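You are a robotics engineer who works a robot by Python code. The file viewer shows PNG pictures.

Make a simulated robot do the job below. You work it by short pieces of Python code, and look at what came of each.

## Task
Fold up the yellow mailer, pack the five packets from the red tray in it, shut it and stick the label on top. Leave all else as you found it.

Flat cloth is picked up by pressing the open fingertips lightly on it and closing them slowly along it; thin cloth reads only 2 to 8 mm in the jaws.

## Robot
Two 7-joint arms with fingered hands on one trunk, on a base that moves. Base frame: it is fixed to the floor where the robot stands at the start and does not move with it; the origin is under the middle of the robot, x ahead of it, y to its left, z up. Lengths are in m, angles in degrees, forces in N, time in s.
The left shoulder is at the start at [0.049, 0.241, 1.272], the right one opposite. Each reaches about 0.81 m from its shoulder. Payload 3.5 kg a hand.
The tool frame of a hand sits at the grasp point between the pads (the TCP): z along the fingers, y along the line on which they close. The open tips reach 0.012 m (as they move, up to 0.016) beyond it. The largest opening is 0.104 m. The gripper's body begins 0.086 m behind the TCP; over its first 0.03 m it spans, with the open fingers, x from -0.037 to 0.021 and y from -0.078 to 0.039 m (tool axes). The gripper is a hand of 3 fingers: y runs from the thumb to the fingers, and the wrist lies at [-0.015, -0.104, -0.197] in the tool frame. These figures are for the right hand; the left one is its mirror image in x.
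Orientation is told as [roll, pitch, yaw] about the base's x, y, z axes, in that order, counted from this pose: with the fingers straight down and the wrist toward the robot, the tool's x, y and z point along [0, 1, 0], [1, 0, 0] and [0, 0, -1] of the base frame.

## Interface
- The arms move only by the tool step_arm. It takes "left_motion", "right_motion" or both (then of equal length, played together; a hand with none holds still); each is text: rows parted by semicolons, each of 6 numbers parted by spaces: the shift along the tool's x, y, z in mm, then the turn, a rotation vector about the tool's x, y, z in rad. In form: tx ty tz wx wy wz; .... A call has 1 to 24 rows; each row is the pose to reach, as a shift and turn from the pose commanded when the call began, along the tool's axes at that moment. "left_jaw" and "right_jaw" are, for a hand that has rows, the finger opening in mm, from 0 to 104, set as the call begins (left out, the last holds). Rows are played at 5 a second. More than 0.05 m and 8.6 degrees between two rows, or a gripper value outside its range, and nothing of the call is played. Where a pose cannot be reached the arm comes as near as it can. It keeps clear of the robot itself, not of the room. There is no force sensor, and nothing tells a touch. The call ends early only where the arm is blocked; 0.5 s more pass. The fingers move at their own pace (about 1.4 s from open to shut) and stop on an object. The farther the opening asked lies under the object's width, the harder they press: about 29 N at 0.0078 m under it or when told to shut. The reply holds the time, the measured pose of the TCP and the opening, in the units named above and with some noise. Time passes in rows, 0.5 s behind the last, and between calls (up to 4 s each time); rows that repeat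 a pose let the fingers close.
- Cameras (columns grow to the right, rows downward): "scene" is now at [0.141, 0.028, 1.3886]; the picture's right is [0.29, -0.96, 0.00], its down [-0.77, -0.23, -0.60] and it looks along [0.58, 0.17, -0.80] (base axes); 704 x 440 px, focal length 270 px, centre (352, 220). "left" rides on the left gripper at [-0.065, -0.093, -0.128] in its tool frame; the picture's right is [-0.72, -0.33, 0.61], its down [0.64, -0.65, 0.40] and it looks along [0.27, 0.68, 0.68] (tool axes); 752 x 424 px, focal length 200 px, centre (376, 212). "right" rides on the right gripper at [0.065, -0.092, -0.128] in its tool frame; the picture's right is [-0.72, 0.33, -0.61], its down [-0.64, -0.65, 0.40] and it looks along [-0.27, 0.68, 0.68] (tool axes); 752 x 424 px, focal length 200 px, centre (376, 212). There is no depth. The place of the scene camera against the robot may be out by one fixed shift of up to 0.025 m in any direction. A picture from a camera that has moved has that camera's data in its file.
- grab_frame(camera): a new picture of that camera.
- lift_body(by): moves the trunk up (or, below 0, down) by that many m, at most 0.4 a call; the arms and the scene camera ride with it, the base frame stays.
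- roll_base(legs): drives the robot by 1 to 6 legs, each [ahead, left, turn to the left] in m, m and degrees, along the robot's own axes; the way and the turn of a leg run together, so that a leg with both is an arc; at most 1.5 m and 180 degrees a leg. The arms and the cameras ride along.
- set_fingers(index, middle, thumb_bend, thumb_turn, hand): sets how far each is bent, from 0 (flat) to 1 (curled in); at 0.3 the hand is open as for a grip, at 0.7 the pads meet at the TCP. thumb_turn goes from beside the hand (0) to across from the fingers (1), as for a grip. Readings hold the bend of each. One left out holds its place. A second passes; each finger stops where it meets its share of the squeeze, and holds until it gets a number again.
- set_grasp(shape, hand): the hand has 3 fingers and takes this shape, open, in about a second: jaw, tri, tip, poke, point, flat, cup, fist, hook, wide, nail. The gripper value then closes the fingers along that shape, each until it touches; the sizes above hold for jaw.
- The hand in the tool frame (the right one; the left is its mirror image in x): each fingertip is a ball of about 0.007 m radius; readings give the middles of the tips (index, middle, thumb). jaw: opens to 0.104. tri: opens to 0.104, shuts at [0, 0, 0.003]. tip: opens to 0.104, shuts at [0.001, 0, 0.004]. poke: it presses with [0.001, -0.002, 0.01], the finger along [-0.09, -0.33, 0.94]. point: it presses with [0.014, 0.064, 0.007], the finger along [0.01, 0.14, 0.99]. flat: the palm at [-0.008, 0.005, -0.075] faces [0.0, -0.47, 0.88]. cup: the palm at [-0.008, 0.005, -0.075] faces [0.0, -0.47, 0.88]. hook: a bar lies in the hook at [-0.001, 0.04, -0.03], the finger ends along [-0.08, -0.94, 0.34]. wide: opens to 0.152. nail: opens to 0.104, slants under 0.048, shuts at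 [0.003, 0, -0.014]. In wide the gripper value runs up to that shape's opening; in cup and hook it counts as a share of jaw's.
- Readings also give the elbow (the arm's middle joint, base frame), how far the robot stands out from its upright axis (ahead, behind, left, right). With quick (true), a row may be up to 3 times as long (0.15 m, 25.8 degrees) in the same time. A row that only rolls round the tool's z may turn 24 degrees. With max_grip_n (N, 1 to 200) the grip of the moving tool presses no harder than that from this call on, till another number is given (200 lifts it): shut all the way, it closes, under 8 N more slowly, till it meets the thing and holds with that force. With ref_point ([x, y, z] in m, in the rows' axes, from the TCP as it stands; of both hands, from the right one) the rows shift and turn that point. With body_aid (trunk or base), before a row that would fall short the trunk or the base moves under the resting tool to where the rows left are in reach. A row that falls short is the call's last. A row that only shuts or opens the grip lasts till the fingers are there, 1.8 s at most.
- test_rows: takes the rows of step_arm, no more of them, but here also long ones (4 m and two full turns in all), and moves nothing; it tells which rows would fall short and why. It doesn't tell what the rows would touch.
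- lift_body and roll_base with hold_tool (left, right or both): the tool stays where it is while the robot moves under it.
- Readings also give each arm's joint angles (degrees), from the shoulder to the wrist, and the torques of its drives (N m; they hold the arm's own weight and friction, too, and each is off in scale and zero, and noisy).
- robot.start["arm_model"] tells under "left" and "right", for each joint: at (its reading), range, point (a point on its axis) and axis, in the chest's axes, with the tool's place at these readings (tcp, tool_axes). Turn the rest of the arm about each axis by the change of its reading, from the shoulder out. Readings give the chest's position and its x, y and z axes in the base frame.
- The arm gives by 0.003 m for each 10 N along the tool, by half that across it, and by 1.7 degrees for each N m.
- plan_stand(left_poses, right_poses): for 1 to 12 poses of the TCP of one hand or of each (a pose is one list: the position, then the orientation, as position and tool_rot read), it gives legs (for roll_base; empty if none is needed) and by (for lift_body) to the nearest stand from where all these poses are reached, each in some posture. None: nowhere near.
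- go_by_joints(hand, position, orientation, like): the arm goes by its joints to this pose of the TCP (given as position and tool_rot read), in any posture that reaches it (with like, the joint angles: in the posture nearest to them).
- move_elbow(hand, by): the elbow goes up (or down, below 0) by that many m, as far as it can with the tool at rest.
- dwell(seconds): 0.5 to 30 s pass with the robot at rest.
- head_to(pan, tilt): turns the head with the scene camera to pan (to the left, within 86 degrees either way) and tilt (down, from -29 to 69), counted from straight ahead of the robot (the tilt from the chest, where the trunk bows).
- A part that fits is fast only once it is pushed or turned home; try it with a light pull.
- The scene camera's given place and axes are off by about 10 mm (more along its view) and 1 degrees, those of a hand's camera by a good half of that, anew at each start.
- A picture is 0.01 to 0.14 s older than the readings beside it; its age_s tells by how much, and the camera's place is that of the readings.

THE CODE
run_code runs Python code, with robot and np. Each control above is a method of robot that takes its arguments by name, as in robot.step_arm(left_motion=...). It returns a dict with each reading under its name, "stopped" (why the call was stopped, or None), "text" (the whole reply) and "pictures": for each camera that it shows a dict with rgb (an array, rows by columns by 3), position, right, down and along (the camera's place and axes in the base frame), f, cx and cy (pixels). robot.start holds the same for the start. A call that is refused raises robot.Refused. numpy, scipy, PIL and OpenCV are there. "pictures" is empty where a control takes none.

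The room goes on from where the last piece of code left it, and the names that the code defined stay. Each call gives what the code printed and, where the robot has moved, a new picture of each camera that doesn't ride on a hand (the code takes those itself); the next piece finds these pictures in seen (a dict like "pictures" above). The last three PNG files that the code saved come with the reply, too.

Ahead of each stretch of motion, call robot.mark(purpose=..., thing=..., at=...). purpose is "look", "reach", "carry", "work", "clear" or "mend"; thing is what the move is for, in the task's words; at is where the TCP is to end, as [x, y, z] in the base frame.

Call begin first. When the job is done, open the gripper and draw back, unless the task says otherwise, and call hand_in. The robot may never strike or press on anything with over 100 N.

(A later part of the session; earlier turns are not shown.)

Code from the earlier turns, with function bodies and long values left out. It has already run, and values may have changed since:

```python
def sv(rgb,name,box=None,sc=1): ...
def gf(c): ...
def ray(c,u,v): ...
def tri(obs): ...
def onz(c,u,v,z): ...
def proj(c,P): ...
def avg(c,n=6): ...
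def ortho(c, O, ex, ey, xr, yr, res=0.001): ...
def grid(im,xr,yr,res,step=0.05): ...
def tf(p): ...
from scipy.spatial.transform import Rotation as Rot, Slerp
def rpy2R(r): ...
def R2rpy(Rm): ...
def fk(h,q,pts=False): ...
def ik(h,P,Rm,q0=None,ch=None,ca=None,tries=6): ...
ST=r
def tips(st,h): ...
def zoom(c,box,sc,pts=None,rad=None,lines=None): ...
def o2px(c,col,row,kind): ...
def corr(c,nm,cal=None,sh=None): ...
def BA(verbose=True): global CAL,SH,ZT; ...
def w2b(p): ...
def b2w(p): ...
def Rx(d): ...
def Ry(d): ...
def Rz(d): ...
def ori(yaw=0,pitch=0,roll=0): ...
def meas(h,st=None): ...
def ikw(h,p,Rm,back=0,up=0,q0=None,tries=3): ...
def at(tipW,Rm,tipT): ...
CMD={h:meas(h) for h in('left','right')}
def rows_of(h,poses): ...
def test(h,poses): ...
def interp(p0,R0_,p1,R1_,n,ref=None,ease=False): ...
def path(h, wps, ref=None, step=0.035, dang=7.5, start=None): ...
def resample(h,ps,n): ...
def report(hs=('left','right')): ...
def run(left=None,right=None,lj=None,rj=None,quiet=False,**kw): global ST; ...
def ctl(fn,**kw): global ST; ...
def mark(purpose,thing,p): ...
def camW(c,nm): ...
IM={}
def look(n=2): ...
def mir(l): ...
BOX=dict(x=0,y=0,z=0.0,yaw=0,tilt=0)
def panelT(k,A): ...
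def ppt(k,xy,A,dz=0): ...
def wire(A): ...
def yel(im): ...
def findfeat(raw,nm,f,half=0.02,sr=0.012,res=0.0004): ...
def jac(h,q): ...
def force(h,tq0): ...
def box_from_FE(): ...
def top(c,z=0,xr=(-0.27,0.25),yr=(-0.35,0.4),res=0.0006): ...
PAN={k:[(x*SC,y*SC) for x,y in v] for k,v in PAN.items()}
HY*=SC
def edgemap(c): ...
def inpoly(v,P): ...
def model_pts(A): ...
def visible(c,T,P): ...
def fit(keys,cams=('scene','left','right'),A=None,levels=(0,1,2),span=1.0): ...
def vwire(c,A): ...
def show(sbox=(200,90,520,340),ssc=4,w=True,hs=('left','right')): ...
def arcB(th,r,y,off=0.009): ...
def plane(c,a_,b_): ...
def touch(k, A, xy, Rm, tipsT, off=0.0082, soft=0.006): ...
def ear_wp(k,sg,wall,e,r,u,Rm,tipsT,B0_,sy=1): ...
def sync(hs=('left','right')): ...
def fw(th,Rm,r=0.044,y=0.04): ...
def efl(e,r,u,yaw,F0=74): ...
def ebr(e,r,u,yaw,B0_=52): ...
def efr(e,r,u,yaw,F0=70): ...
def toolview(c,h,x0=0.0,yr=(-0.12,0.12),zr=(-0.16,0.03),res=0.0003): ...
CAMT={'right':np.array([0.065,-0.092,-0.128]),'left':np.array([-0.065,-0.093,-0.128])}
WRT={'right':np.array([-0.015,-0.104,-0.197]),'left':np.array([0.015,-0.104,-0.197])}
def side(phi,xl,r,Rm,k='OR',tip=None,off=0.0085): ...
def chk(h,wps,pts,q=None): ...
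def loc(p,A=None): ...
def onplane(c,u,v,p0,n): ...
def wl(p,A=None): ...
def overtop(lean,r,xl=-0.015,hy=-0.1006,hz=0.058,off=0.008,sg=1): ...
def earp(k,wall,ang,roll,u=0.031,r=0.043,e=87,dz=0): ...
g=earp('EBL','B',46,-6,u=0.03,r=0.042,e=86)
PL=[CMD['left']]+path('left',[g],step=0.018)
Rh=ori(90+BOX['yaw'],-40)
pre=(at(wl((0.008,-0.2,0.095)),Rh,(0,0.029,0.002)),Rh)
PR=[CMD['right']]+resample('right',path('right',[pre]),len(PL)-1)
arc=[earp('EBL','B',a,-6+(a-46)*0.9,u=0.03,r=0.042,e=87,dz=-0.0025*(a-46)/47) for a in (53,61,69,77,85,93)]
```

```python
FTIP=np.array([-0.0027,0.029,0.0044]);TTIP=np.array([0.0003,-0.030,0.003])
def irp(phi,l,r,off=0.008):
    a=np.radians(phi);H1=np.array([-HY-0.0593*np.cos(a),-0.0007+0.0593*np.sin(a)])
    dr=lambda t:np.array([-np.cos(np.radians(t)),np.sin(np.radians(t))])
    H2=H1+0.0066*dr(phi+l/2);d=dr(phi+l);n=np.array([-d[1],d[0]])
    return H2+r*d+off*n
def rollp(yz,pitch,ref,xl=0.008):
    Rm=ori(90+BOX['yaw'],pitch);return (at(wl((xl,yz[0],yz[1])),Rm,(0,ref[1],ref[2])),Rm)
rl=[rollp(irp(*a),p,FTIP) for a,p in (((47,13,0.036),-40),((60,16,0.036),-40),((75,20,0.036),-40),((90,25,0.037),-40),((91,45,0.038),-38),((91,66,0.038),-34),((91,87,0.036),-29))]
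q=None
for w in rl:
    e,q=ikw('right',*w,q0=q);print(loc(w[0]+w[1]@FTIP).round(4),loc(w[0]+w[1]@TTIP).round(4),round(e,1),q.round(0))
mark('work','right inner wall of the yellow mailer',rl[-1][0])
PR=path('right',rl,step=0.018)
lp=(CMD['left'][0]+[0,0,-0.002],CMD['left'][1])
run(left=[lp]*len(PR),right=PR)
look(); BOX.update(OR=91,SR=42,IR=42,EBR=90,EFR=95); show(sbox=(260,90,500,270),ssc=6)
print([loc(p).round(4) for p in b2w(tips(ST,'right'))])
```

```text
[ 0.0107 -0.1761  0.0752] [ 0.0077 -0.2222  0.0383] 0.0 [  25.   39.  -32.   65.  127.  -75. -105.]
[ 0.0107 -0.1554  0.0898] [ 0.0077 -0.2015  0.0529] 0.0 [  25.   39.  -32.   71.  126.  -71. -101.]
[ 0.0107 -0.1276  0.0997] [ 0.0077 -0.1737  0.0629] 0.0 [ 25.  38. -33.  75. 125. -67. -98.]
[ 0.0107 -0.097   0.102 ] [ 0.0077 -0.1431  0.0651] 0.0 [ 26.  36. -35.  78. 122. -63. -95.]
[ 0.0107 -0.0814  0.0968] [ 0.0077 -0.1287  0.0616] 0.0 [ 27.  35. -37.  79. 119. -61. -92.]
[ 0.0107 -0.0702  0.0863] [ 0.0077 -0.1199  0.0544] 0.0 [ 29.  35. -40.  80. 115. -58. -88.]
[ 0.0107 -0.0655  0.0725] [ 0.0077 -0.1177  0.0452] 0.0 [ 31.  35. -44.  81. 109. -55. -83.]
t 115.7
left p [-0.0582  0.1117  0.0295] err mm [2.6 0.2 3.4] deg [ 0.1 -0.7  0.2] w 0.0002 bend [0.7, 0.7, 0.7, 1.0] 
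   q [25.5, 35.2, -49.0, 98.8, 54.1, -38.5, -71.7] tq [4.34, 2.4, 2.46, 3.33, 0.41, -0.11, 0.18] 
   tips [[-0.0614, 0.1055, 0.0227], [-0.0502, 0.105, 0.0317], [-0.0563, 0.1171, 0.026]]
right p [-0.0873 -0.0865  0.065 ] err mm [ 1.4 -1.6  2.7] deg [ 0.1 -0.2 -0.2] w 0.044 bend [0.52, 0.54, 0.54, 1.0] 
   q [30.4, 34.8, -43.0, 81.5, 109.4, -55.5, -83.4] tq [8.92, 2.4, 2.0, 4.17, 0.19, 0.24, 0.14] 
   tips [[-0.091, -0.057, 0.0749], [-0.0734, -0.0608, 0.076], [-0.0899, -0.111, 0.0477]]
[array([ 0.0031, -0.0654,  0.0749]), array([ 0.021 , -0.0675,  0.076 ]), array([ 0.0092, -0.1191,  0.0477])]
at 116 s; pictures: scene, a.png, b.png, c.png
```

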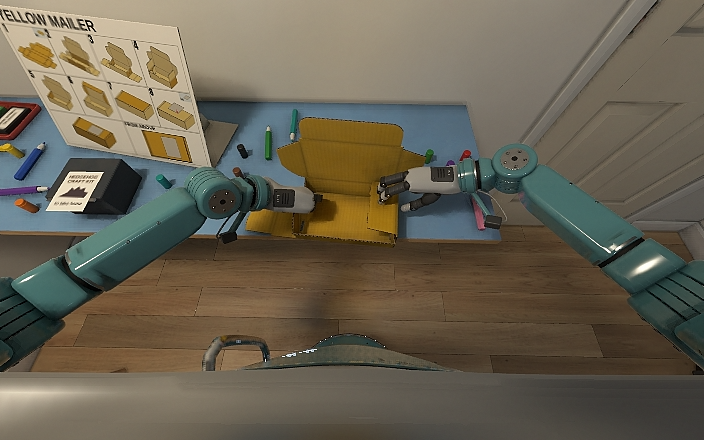

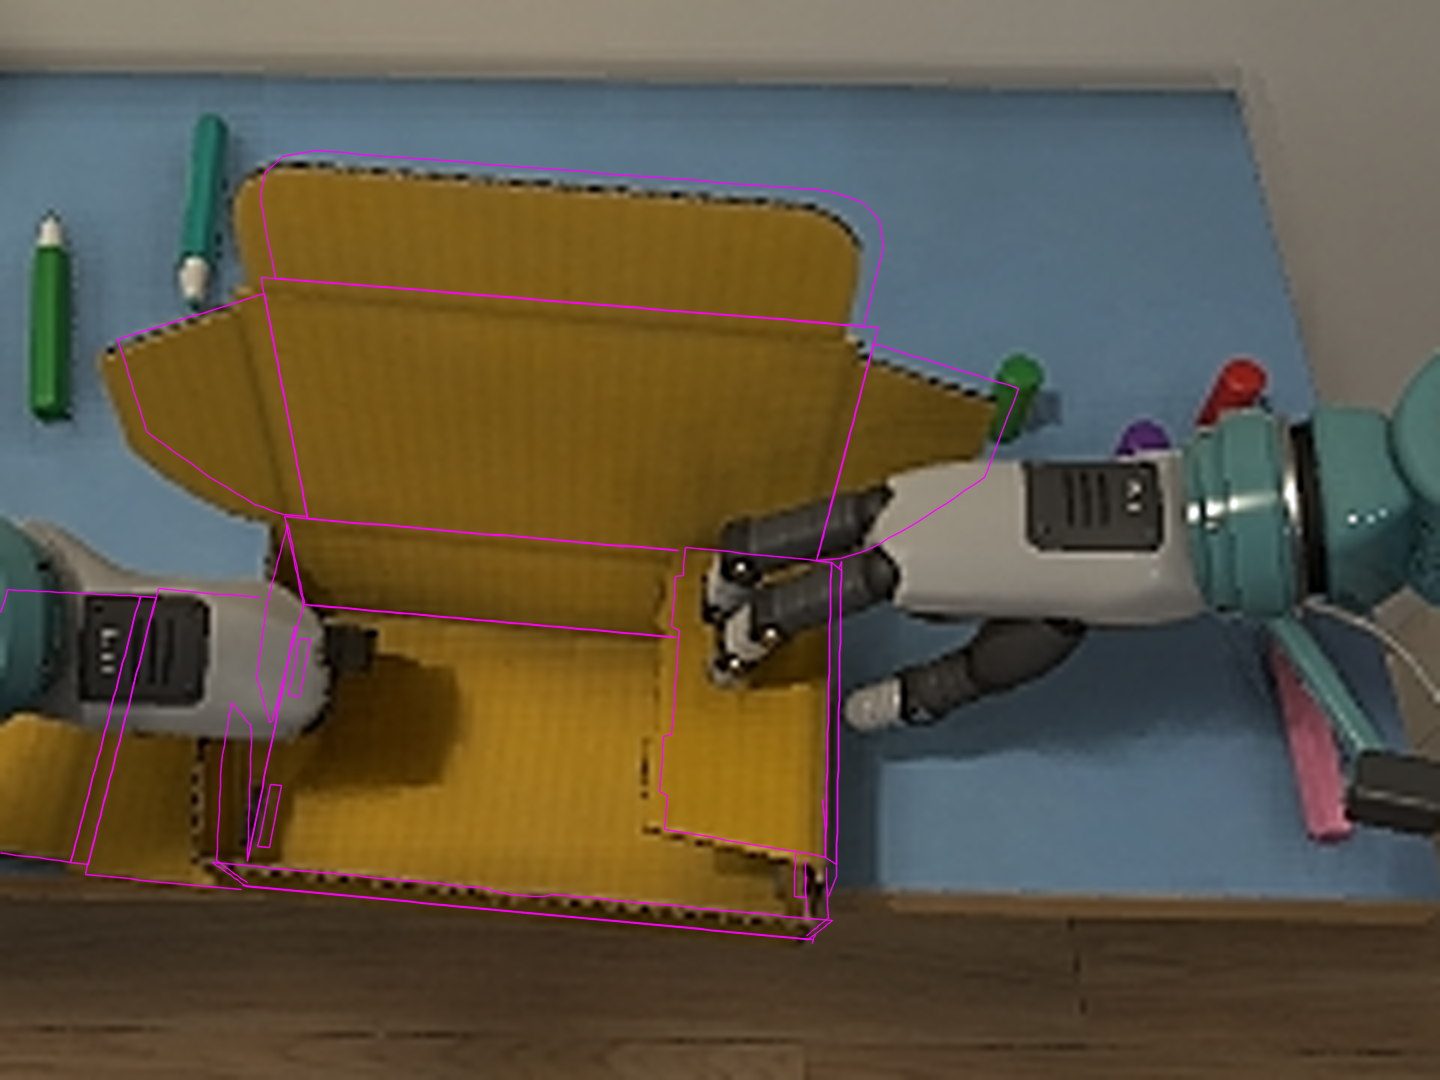

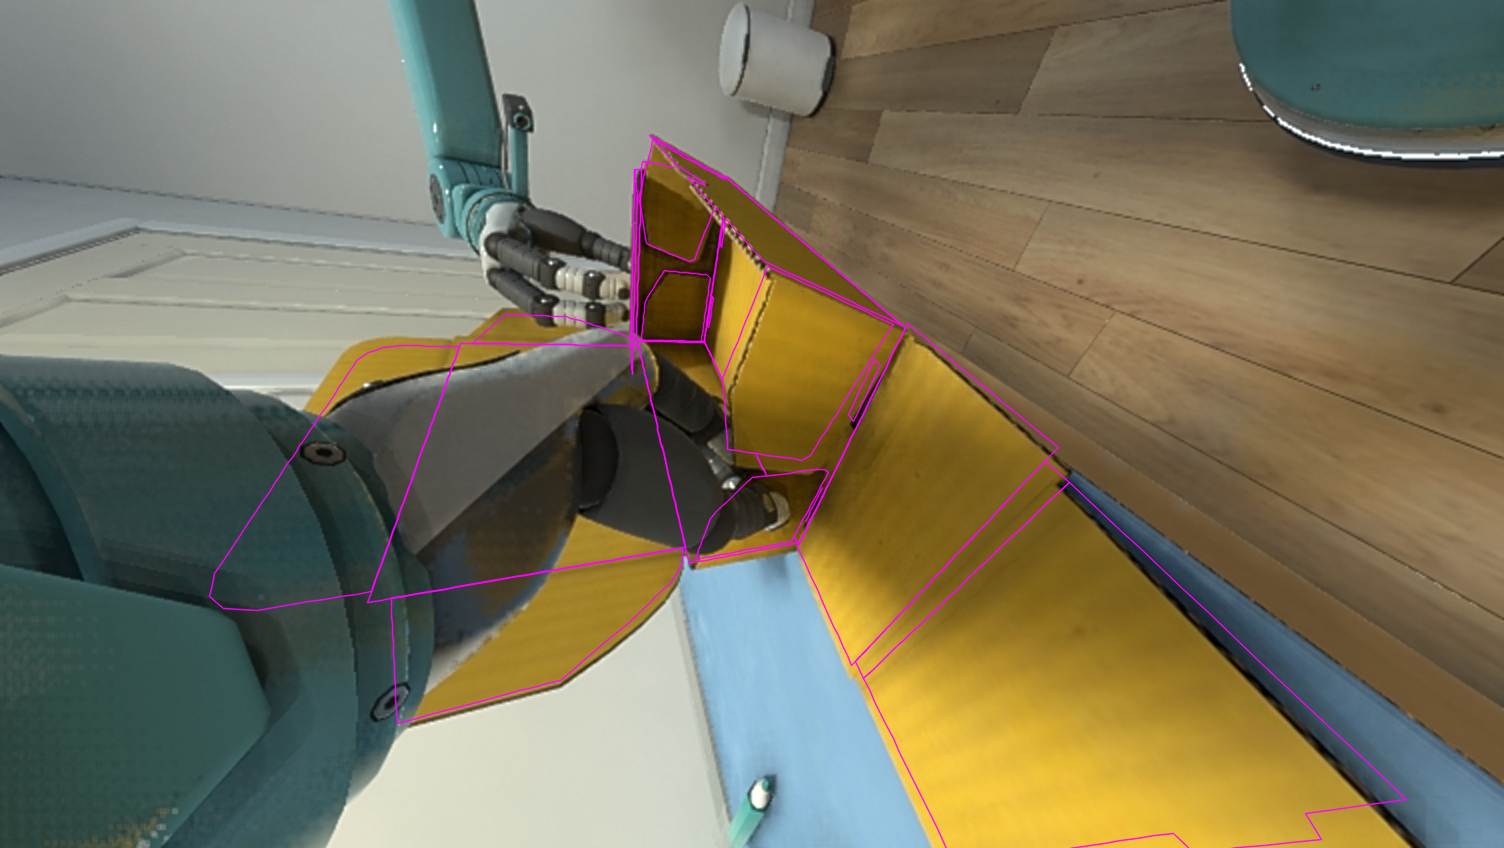

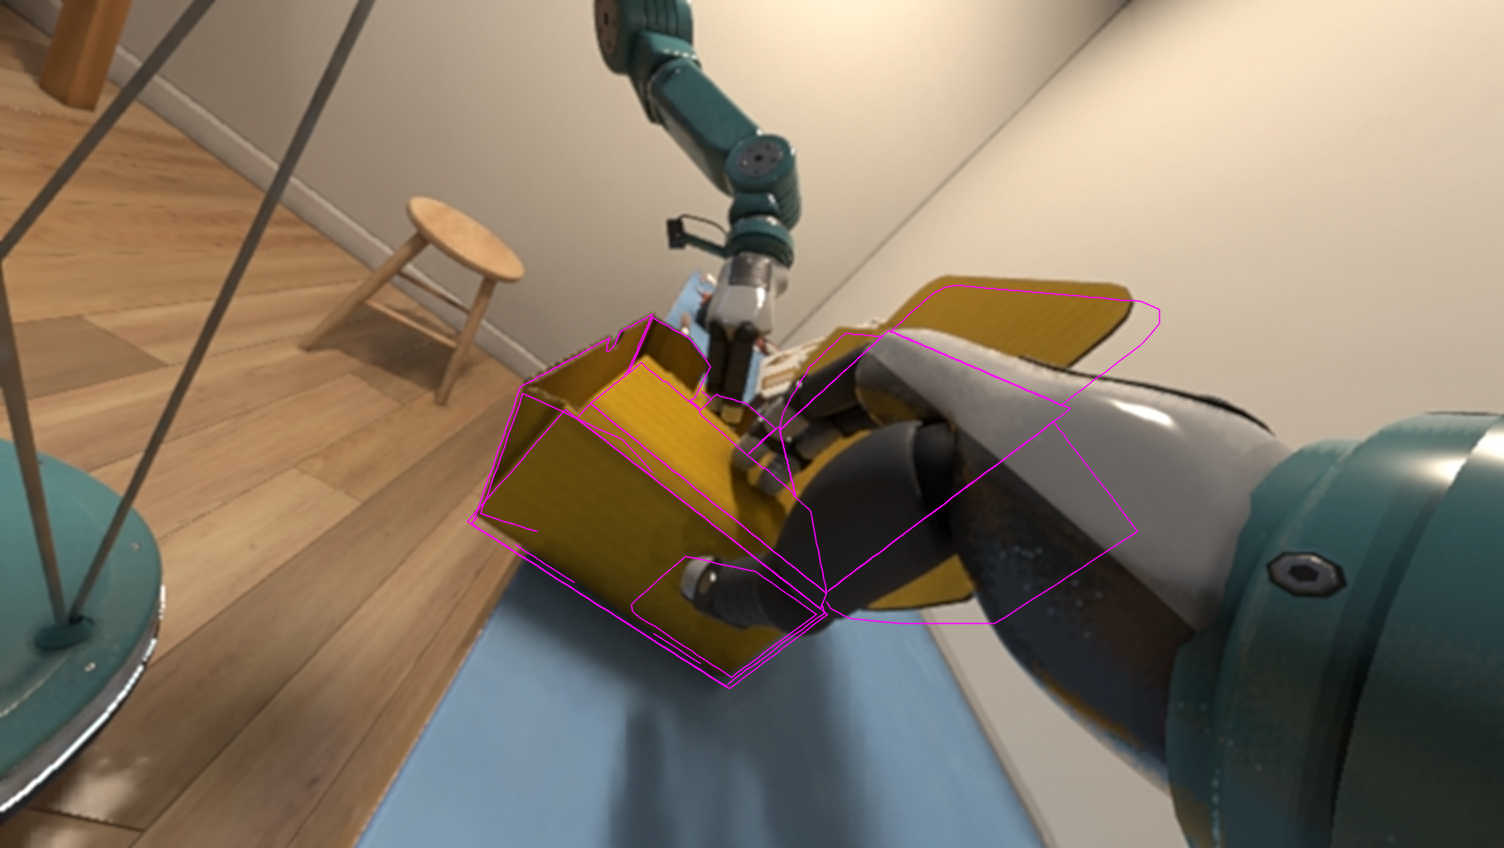

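```python
BOX.update(y=0.0135,B=90.5)
fit(['x','y','yaw','B','F','OR','SR','IR'],levels=(1,2))
look(4)
sv(np.clip(zoom(IM['left'],(290,55,400,195),8).astype(float)*2.0,0,255),'a.png')
sv(np.clip(zoom(IM['right'],(225,140,425,350),5,lines=vwire(IM['right'],BOX)).astype(float)*1.5,0,255),'b.png')
sv(np.clip(zoom(IM['scene'],(355,170,425,255),12,lines=vwire(IM['scene'],BOX)).astype(float)*1.3,0,255),'c.png')
print([loc(p).round(4) for p in b2w(tips(ST,'right'))])
```

```text
{'x': -0.0881, 'y': 0.0125, 'z': 0.0, 'yaw': -5.45, 'tilt': 0.0, 'B': 92.0, 'lid': 0.0, 'DL': 11.0, 'DR': -1.5, 'EBL': 87.0, 'EBR': 90.0, 'F': 74.5, 'EFL': 84.0, 'EFR': 95.0, 'OR': 92.5, 'SR': 41.25, 'IR': 41.25}
[array([ 0.0037, -0.0695,  0.0749]), array([ 0.0216, -0.0716,  0.076 ]), array([ 0.01  , -0.1231,  0.0477])]
at 116 s; pictures: a.png, b.png, c.png
```

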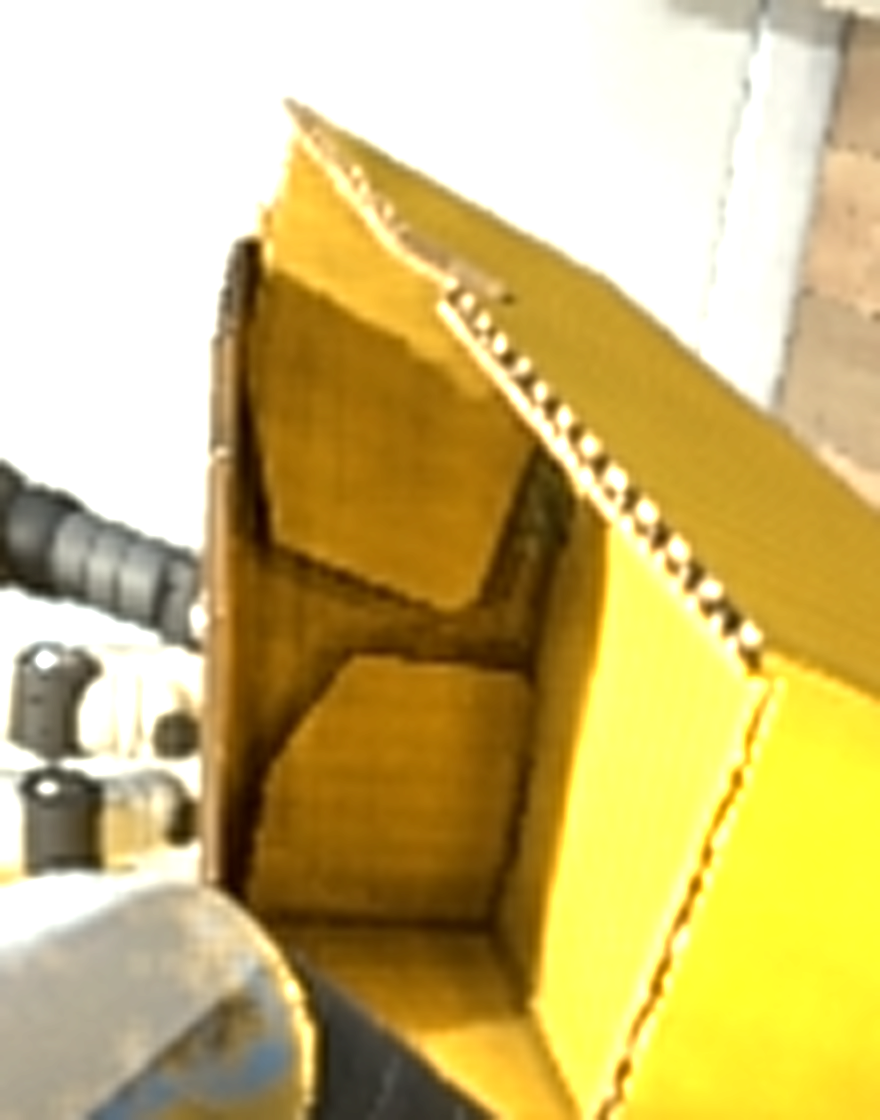

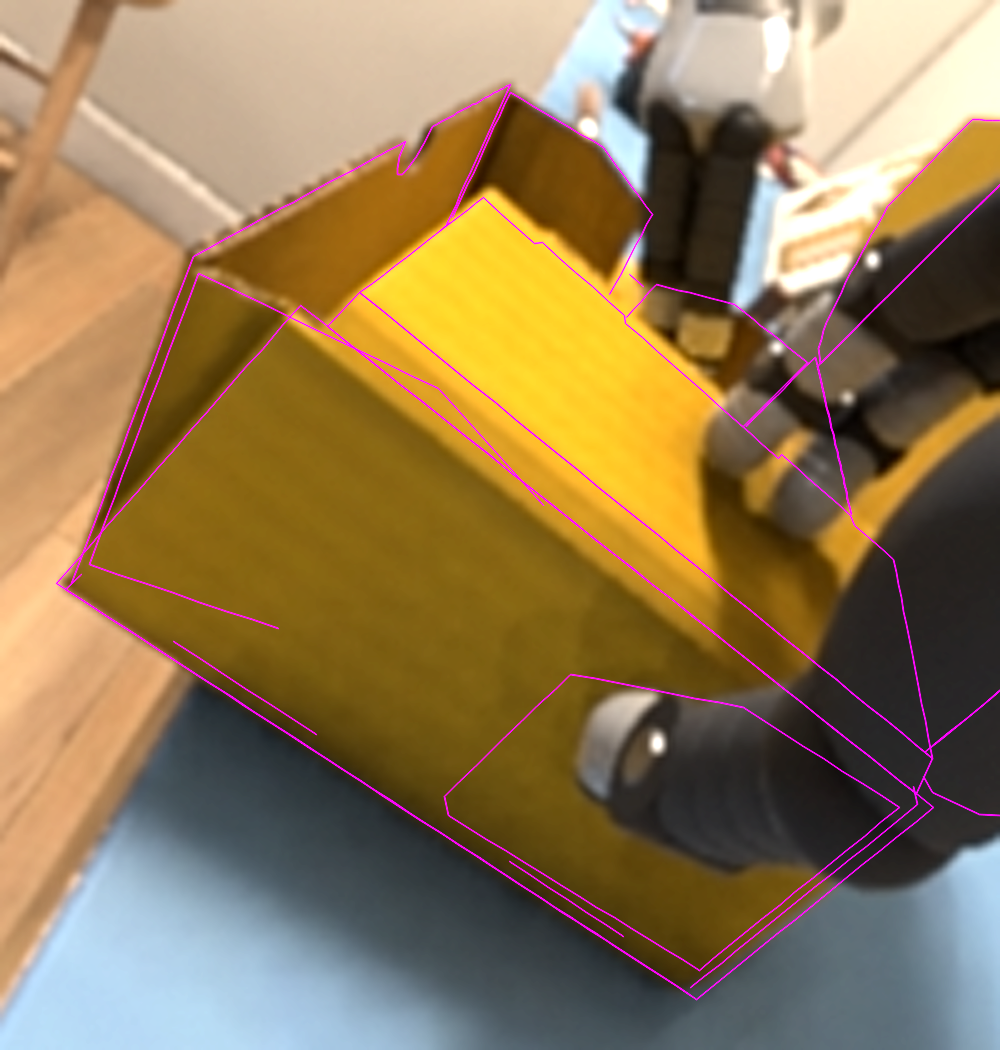

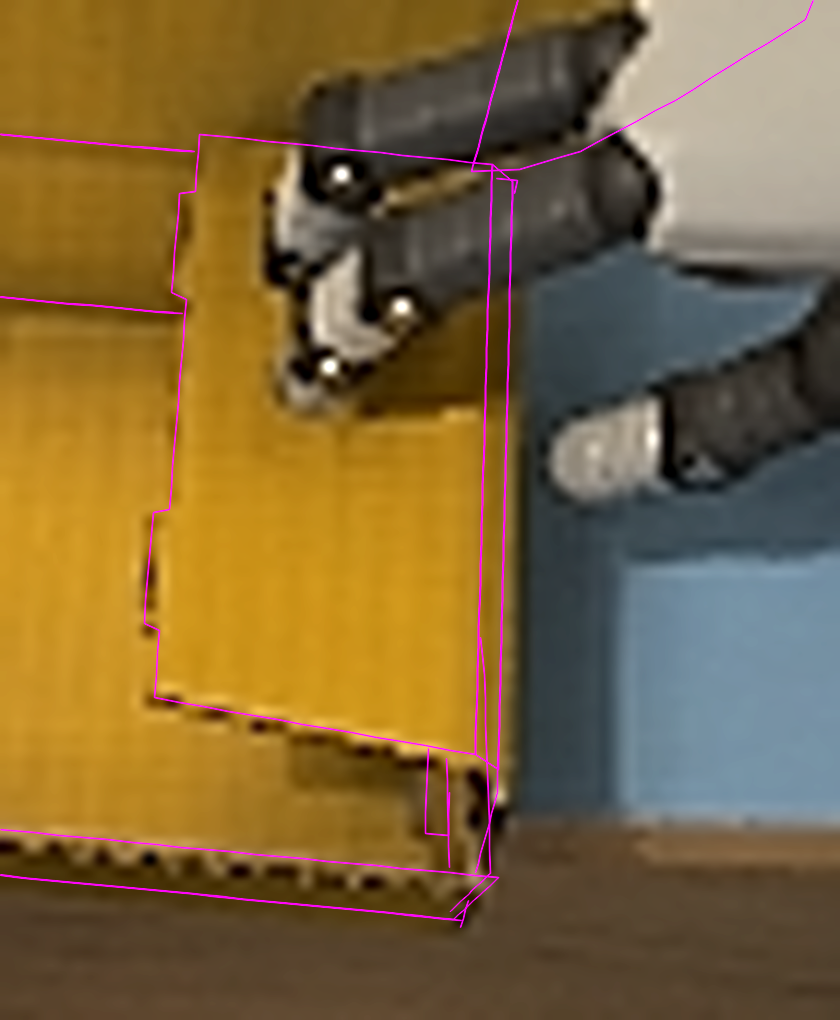

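```python
c1=[rollp((-0.116,0.043),-24,TTIP),rollp((-0.114,0.040),-17,TTIP),rollp((-0.1135,0.038),-10,TTIP),rollp((-0.1135,0.037),-4,TTIP)]
fin=rollp((-0.1135,0.035),-1,(0,-0.020,0.003))
mark('work','right inner wall of the yellow mailer',fin[0])
run(right=c1,quiet=True); print([loc(p).round(4) for p in b2w(tips(ST,'right'))],ST['right_bend'])
run(right=path('right',[fin],step=0.007),rj=24)
print([loc(p).round(4) for p in b2w(tips(ST,'right'))])
look(3); BOX.update(OR=91,SR=74,IR=74)
fit(['x','y','yaw','B','F','SR','IR'],levels=(1,2))
sv(np.clip(zoom(IM['left'],(290,55,400,195),8,lines=vwire(IM['left'],BOX)).astype(float)*2.0,0,255),'a.png')
sv(np.clip(zoom(IM['right'],(225,120,445,350),5).astype(float)*1.5,0,255),'b.png')
sv(np.clip(zoom(IM['scene'],(355,170,425,255),12).astype(float)*1.3,0,255),'c.png')
```

```text
[array([ 0.0021, -0.0551,  0.0476]), array([ 0.0193, -0.0531,  0.0473]), array([ 0.0081, -0.115 ,  0.0437])] [0.54, 0.53, 0.52, 1.0]
t 117.9
right p [-0.0876 -0.0746  0.048 ] err mm [1.4 6.8 9.7] deg [ 1.5 -0.7  0.1] w 0.0456 bend [0.52, 0.51, 0.54, 1.0] 
   q [44.8, 33.3, -61.3, 89.3, 77.9, -56.2, -47.1] tq [6.04, 7.31, -0.31, -1.28, -1.94, -1.7, -0.08] 
   tips [[-0.0904, -0.044, 0.045], [-0.073, -0.0436, 0.0448], [-0.0899, -0.1023, 0.0435]]
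[array([ 0.0031, -0.0565,  0.045 ]), array([ 0.0203, -0.0544,  0.0448]), array([ 0.0092, -0.1145,  0.0435])]
{'x': -0.0876, 'y': 0.013, 'z': 0.0, 'yaw': -5.625, 'tilt': 0.0, 'B': 92.0, 'lid': 0.0, 'DL': 11.0, 'DR': -1.5, 'EBL': 87.0, 'EBR': 90.0, 'F': 74.5, 'EFL': 84.0, 'EFR': 95.0, 'OR': 91.0, 'SR': 68.0, 'IR': 74.0}
at 118 s; pictures: scene, a.png, b.png, c.png
```

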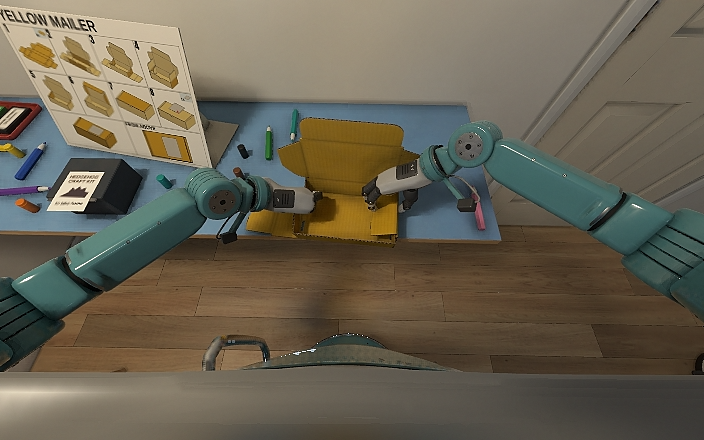

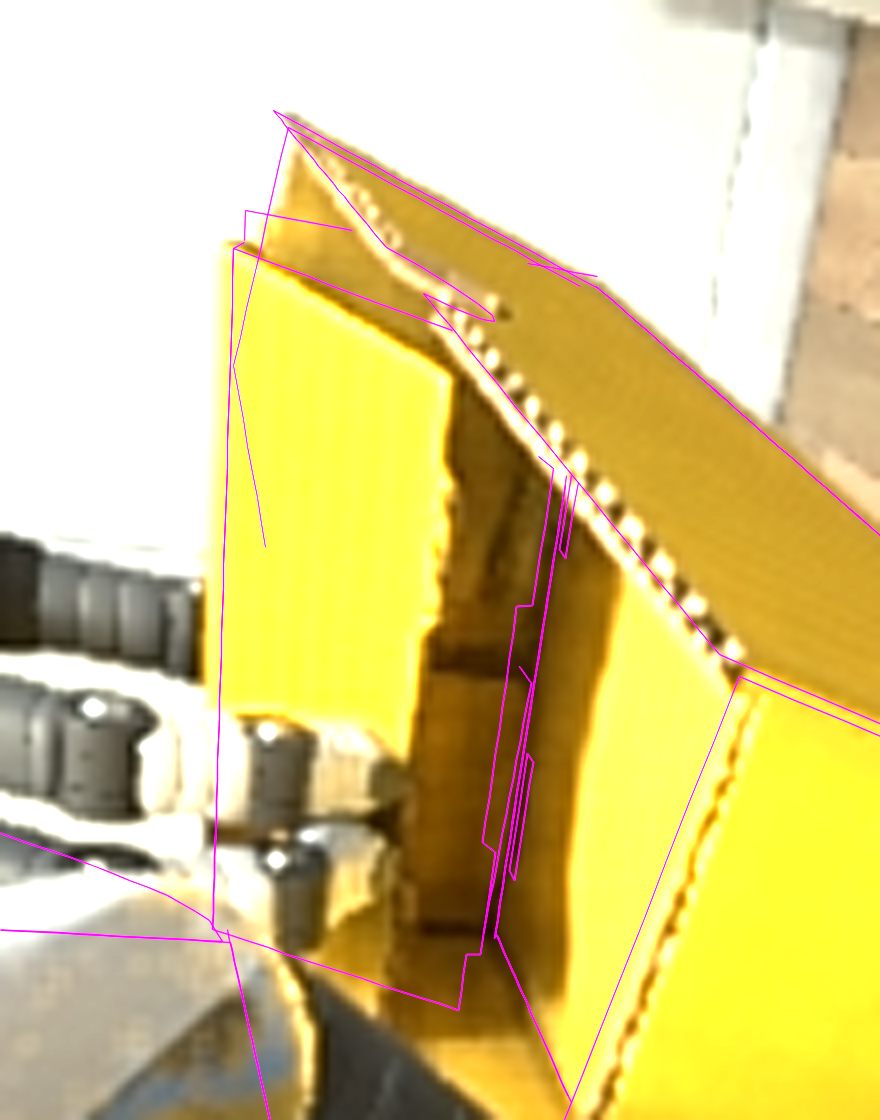

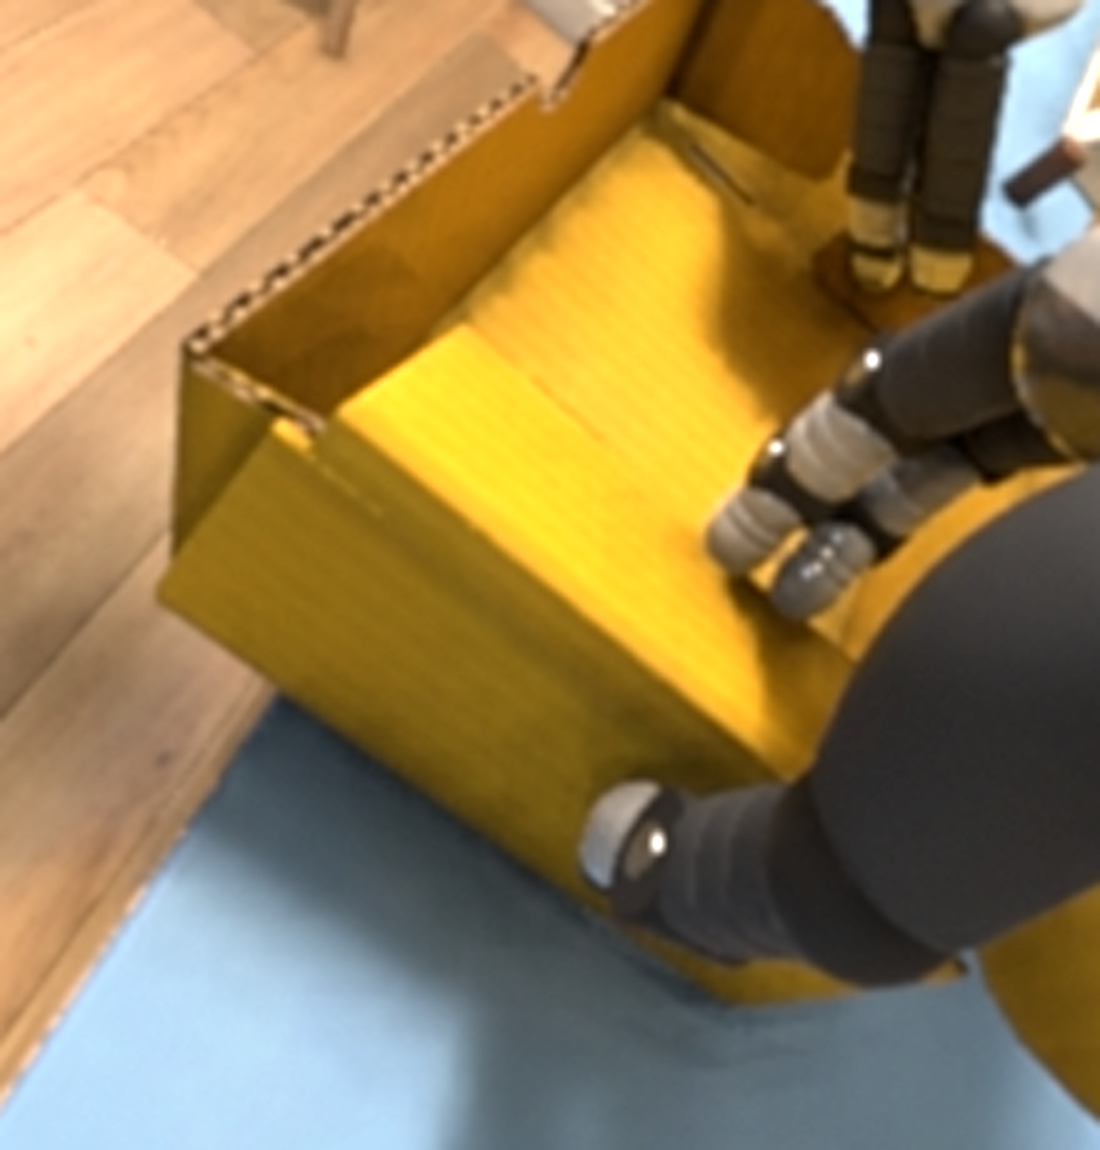

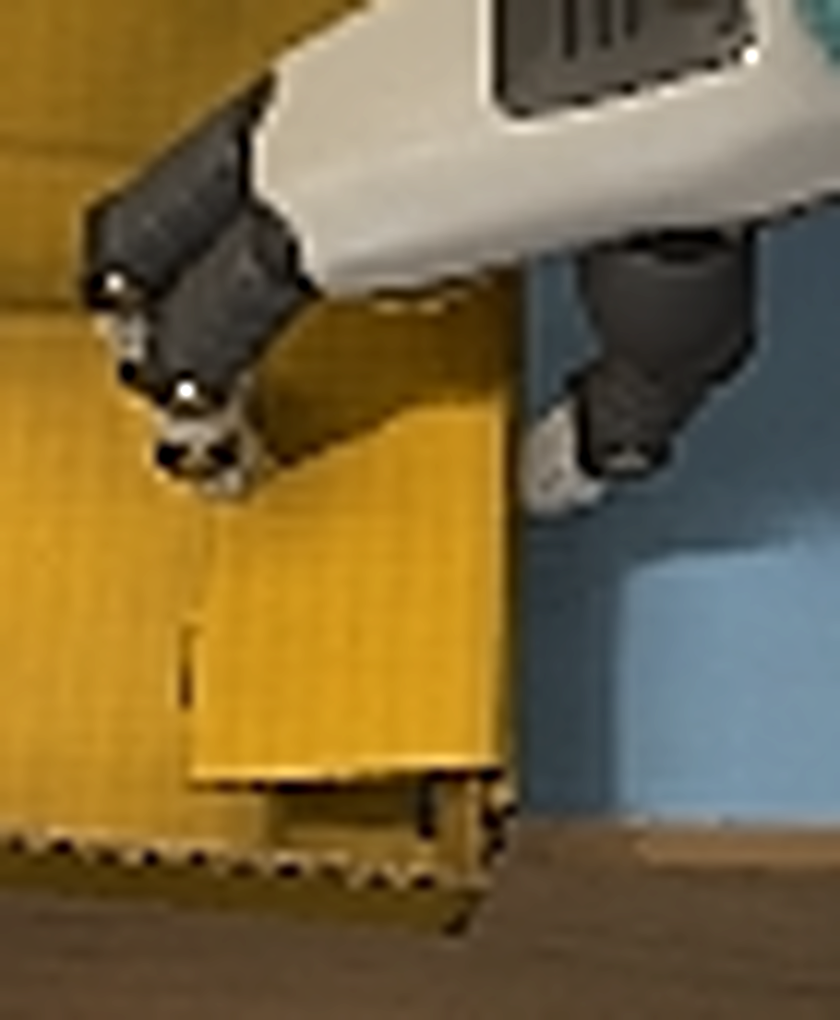

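```python
TT46=np.array([0,-0.031,0.003])
rel=[rollp((-0.116,0.041),-8,TT46),rollp((-0.118,0.039),-15,TT46),rollp((-0.119,0.036),-22,TT46),rollp((-0.120,0.033),-28,TT46)]
mark('mend','right inner wall of the yellow mailer',rel[-1][0])
run(right=rel,rj=46)
print([loc(p).round(4) for p in b2w(tips(ST,'right'))]); report(('left',))
look(3); BOX.update(OR=90,SR=45,IR=55)
fit(['x','y','yaw','B','F','SR','IR'],levels=(1,2))
sv(np.clip(zoom(IM['left'],(290,55,400,195),8,lines=vwire(IM['left'],BOX)).astype(float)*2.0,0,255),'a.png')
sv(np.clip(zoom(IM['right'],(225,120,445,350),5).astype(float)*1.5,0,255),'b.png')
for s_ in (15,25,35):
    Rm=ori(BOX['yaw'],0,-(90-s_)); p=wl((0,0.095,0.038)); e,q=ikw('left',p,Rm); print(s_,round(e,1),q.round(0),(p+Rm@WRT['left']).round(3),(p+Rm@CAMT['left']).round(3))
```

```text
t 119.8
right p [-0.0877 -0.0805  0.0515] err mm [1.2 0.8 1.3] deg [ 0.2  0.1 -0. ] w 0.0461 bend [0.52, 0.52, 0.52, 1.0] 
   q [30.9, 33.9, -45.1, 79.7, 109.0, -54.1, -84.1] tq [9.11, 2.37, 3.14, 4.07, 0.49, 0.08, 0.07] 
   tips [[-0.0905, -0.0516, 0.0619], [-0.0737, -0.0531, 0.0622], [-0.0904, -0.1063, 0.034]]
[array([ 0.0035, -0.0646,  0.0619]), array([ 0.0203, -0.0645,  0.0622]), array([ 0.0089, -0.119 ,  0.034 ])]
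left p [-0.0586  0.1139  0.0295] err mm [2.2 2.4 3.4] deg [-0.1 -0.5  0. ] w 0.0002 bend [0.7, 0.7, 0.7, 1.0] 
   q [25.4, 35.3, -49.1, 98.6, 54.6, -38.2, -72.1] tq [4.59, 2.15, 2.81, 3.52, 0.4, -0.01, 0.13] 
   tips [[-0.0628, 0.107, 0.022], [-0.0483, 0.1067, 0.0347], [-0.0561, 0.1183, 0.0267]]
{'x': -0.0886, 'y': 0.014, 'z': 0.0, 'yaw': -5.625, 'tilt': 0.0, 'B': 91.25, 'lid': 0.0, 'DL': 11.0, 'DR': -1.5, 'EBL': 87.0, 'EBR': 90.0, 'F': 76.0, 'EFL': 84.0, 'EFR': 95.0, 'OR': 90.0, 'SR': 49.5, 'IR': 55.0}
15 0.0 [ 10.  18. -15.  70. 110. -49. -23.] [-0.164  0.312  0.074] [-0.161  0.224  0.134]
25 0.0 [  9.  24. -21.  81.  98. -40. -12.] [-0.165  0.303  0.108] [-0.163  0.206  0.151]
35 0.0 [  8.  24. -21.  89.  77. -39.   3.] [-0.166  0.288  0.139] [-0.165  0.185  0.165]
at 120 s; pictures: scene, a.png, b.png
```

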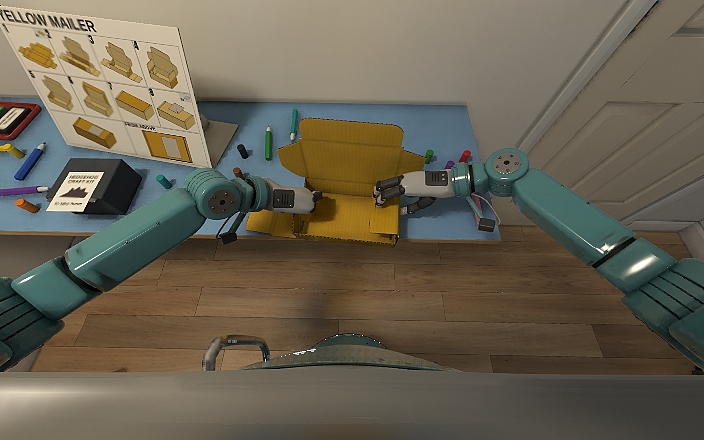

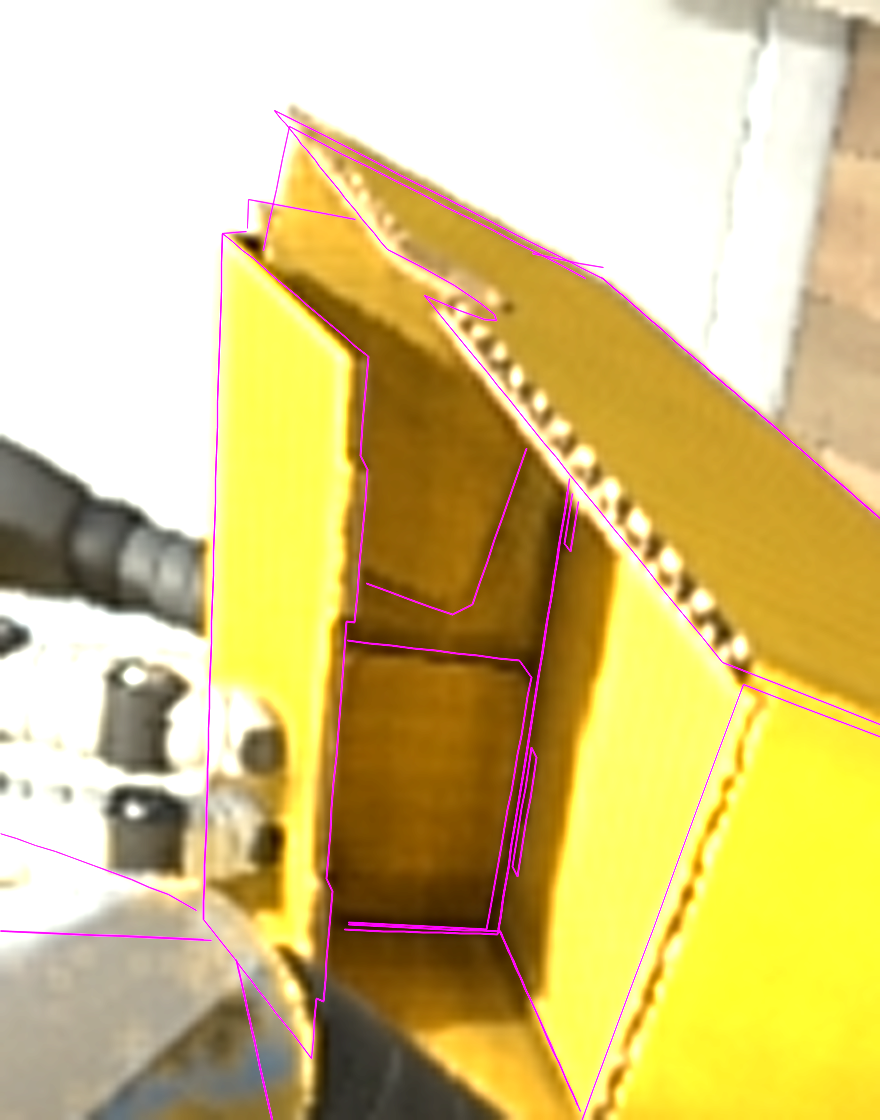

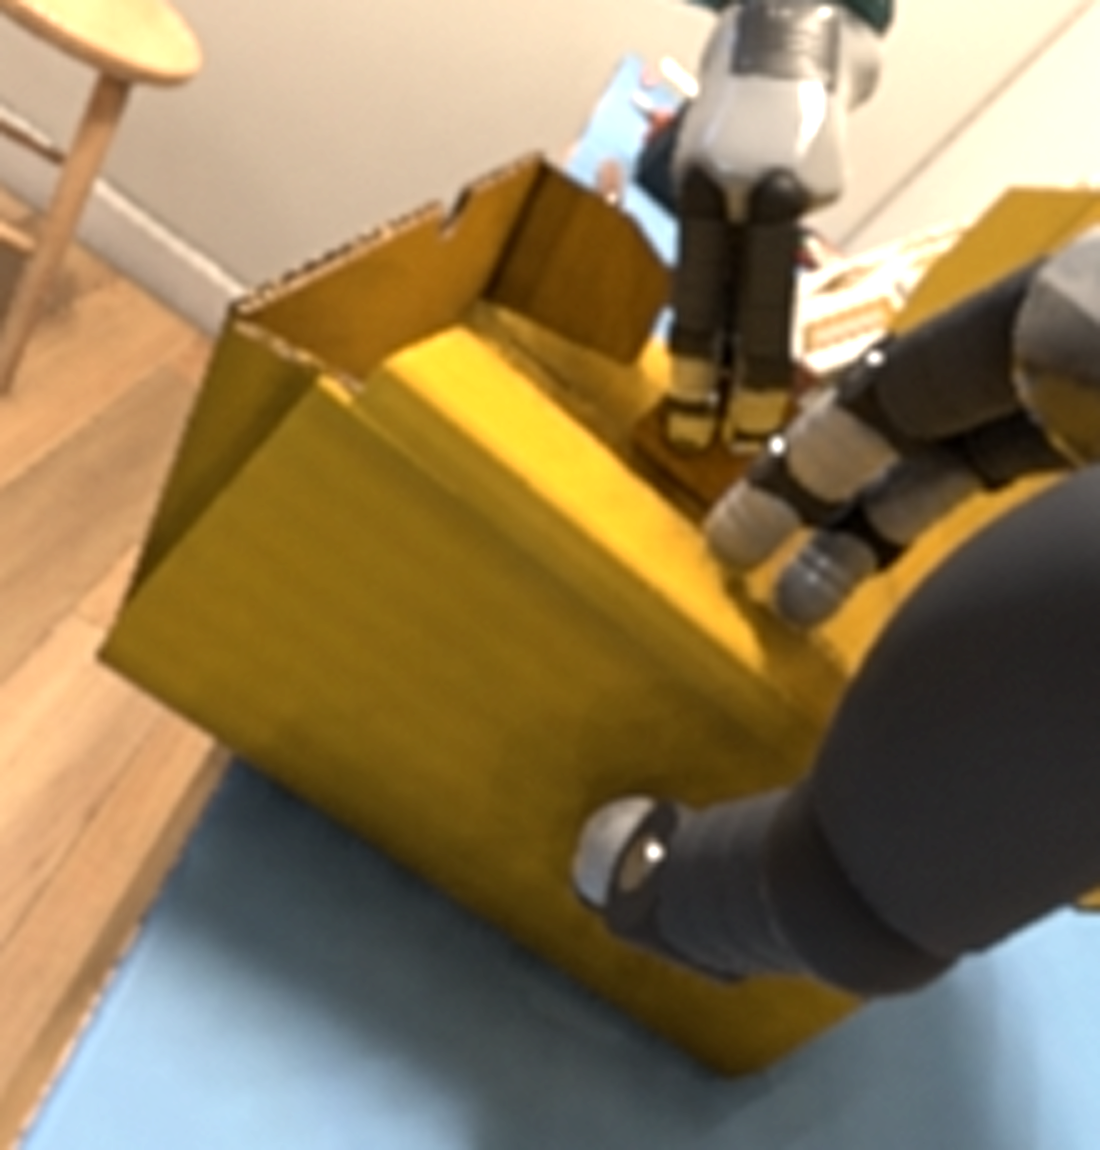

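```python
def tipsJ(w):
    y=w/2000+0.0075;z=0.004 if w<=104 else 0.004-(w-104)/48*0.017
    return np.array([[0.006,y,z],[-0.011,y,z],[0,-y,z]])
def spheres(h,T):
    # T: tips (index, middle, thumb) in right-hand tool axes
    S_=[]
    for nm,b,t,bul in(('idx',(0.011,0.025,-0.08),T[0],0.003),('mid',(-0.011,0.025,-0.08),T[1],0.014)):
        b=np.array(b);d=t-b;n=np.array([0,d[2],-d[1]]);n/=np.linalg.norm(n)
        for s in(0.15,0.3,0.45,0.6,0.75,0.88,1): S_.append((nm,b+s*d+n*bul*np.sin(np.pi*s),0.0095-0.002*s))
    b=np.array([0.003,-0.03,-0.085]);d=T[2]-b;n=np.array([0,-d[2],d[1]]);n/=np.linalg.norm(n)
    for s,r,o in((0.15,0.018,0.002),(0.35,0.017,0.004),(0.55,0.013,0.006),(0.7,0.011,0.007),(0.85,0.009,0.006),(1,0.0075,0)): S_.append(('thumb',b+s*d+n*o,r))
    for x in(-0.012,0.008): S_+=[('palm',np.array([x,0.018,-0.088]),0.016),('palm',np.array([x,-0.005,-0.1]),0.018),('palm',np.array([x-0.003,-0.03,-0.117]),0.022)]
    S_+=[('flange',np.array([-0.012,-0.06,-0.145]),0.036),('wrist',np.array([-0.015,-0.104,-0.197]),0.046),('cam',np.array([0.065,-0.092,-0.13]),0.02)]
    m=np.array([-1,1,1]) if h=='left' else np.ones(3)
    return [(n,c*m,r) for n,c,r in S_]
def pdist(k,T,P):
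    Rm,t=T;Q=(P-t)@Rm;V=np.array(PAN[k],float);ins=inpoly(PAN[k],Q[:,:2]);d2=np.full(len(P),1e9)
    for a,b in zip(V,np.roll(V,-1,0)):
        u=np.clip((Q[:,:2]-a)@(b-a)/max((b-a)@(b-a),1e-12),0,1);d2=np.minimum(d2,((Q[:,:2]-a-u[:,None]*(b-a))**2).sum(1))
    d2[ins]=0;return np.sqrt(d2+Q[:,2]**2)
def clear(h,pose,T,A=None,skip=(),n=2):
    A=A or BOX;S_=spheres(h,T);P=np.array([pose[0]+pose[1]@c for _,c,_ in S_]);r=np.array([s[2] for s in S_]);out=[]
    for k in PAN:
        if k in skip: continue
        d=pdist(k,panelT(k,A),P)-r;i=d.argmin();out.append((round(float(d[i])*1000,1),S_[i][0],k))
    d=np.where(P[:,0]>-0.141-r,P[:,2]+0.0015-r,9);i=d.argmin();out.append((round(float(d[i])*1000,1),S_[i][0],'desk'))
    return sorted(out)[:n]
def slerp(Ra,Rb,t): return Slerp([0,1],Rot.from_matrix([Ra,Rb]))(t).as_matrix()
Rcr=ori(BOX['yaw'],0,-70);R0l=CMD['left'][1]
wpsL=[(wl((0.0,0.11,0.066)),slerp(R0l,Rcr,0.06)),(wl((-0.012,0.128,0.088)),slerp(R0l,Rcr,0.3)),(wl((-0.01,0.148,0.082)),slerp(R0l,Rcr,0.65)),(wl((0.002,0.136,0.052)),Rcr)]
PL=path('left',wpsL,step=0.03,dang=8.3);A2={**BOX,'B':71,'EBL':84};q=None
for w in PL:
    e,q=ikw('left',*w,q0=q);print(loc(w[0]).round(3),clear('left',w,tipsJ(104),A2),round(e,1),q.round(0))
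```

```text
[0.009 0.105 0.046] [(32.8, 'thumb', 'OL'), (32.8, 'thumb', 'SL')] 0.0 [ 24.  38. -47. 103.  56. -41. -67.]
[0.    0.11  0.066] [(50.2, 'thumb', 'SL'), (50.3, 'thumb', 'OL')] 0.0 [ 24.  40. -45. 107.  58. -43. -63.]
[-0.003  0.115  0.072] [(50.0, 'mid', 'EBL'), (51.2, 'thumb', 'IL')] 0.0 [ 23.  41. -43. 107.  63. -43. -60.]
[-0.006  0.119  0.077] [(47.8, 'mid', 'EBL'), (52.6, 'thumb', 'IL')] 0.0 [ 23.  42. -41. 106.  69. -44. -57.]
[-0.009  0.124  0.082] [(46.9, 'mid', 'EBL'), (54.6, 'thumb', 'IL')] 0.0 [ 22.  42. -38. 106.  74. -44. -55.]
[-0.012  0.128  0.088] [(47.3, 'mid', 'EBL'), (57.4, 'thumb', 'IL')] 0.0 [ 21.  43. -36. 105.  79. -44. -52.]
[-0.012  0.131  0.087] [(43.0, 'mid', 'EBL'), (54.4, 'thumb', 'IL')] 0.0 [ 20.  43. -35. 102.  84. -44. -50.]
[-0.011  0.135  0.086] [(38.8, 'mid', 'EBL'), (52.1, 'thumb', 'IL')] 0.0 [ 20.  42. -33. 100.  89. -45. -48.]
[-0.011  0.138  0.085] [(34.9, 'mid', 'EBL'), (50.5, 'thumb', 'IL')] 0.0 [ 19.  42. -31.  97.  93. -45. -47.]
[-0.011  0.141  0.084] [(31.8, 'mid', 'EBL'), (45.3, 'mid', 'DL')] 0.0 [ 18.  41. -30.  95.  97. -45. -44.]
[-0.01   0.145  0.083] [(29.8, 'mid', 'EBL'), (39.8, 'mid', 'DL')] 0.0 [ 17.  40. -28.  92. 100. -46. -42.]
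[-0.01   0.148  0.082] [(29.2, 'mid', 'EBL'), (35.0, 'mid', 'DL')] 0.0 [ 16.  40. -27.  90. 104. -46. -39.]
[-0.008  0.146  0.077] [(23.9, 'mid', 'EBL'), (29.5, 'mid', 'DL')] 0.0 [ 15.  38. -26.  87. 106. -46. -37.]
[-0.006  0.144  0.072] [(20.1, 'mid', 'EBL'), (25.5, 'mid', 'DL')] 0.0 [ 15.  36. -26.  84. 109. -45. -34.]
[-0.004  0.142  0.067] [(18.0, 'idx', 'EBL'), (23.8, 'mid', 'DL')] 0.0 [ 14.  35. -25.  82. 111. -45. -31.]
[-0.002  0.14   0.062] [(15.0, 'idx', 'EBL'), (22.4, 'idx', 'DL')] 0.0 [ 13.  33. -25.  80. 113. -44. -28.]
[-0.     0.138  0.057] [(14.3, 'idx', 'EBL'), (20.2, 'idx', 'DL')] 0.0 [ 13.  32. -24.  78. 116. -43. -24.]
[0.002 0.136 0.052] [(16.1, 'idx', 'EBL'), (18.3, 'thumb', 'EFL')] 0.0 [ 12.  31. -24.  76. 118. -42. -21.]
at 120 s; pictures: none, as the robot has not moved
```

```python
mark('reach','front and back walls of the yellow mailer',wpsL[-1][0])
p0=(CMD['left'][0]+[0,0,0.002],CMD['left'][1])
run(left=[p0]+PL,lj=104,quiet=True)
ctl('set_fingers',hand='left',index=0.0,middle=0.0,thumb_bend=0.0)
print(ST['left_fingertips'],ST['left_bend']); report(('right',))
look(3); BOX.update(B=72,EBL=84)
fit(['B','x','y','yaw','F','SR','IR'],levels=(0,1,2),span=0.6); show(sbox=(200,60,500,270),ssc=5)
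```

```text
[[-0.0112, 0.0945, -0.0224], [0.0109, 0.1, -0.0137], [0.0014, -0.0779, -0.0086]] [0.01, 0.05, 0.04, 0.99]
right p [-0.0896 -0.0814  0.0532] err mm [-0.7 -0.   3. ] deg [0.2 0.1 0.1] w 0.0461 bend [0.52, 0.52, 0.52, 1.0] 
   q [30.8, 33.9, -45.0, 79.8, 109.0, -54.1, -84.2] tq [9.61, 2.84, 3.24, 4.08, 0.41, 0.22, 0.1] 
   tips [[-0.0924, -0.0525, 0.0636], [-0.076, -0.0547, 0.064], [-0.0922, -0.1072, 0.0357]]
{'x': -0.0933, 'y': 0.0138, 'z': 0.0, 'yaw': -1.005, 'tilt': 0.0, 'B': 73.05, 'lid': 0.0, 'DL': 11.0, 'DR': -1.5, 'EBL': 84.0, 'EBR': 90.0, 'F': 73.3, 'EFL': 84.0, 'EFR': 95.0, 'OR': 90.0, 'SR': 46.5, 'IR': 56.5}
at 126 s; pictures: scene, a.png, b.png, c.png
```

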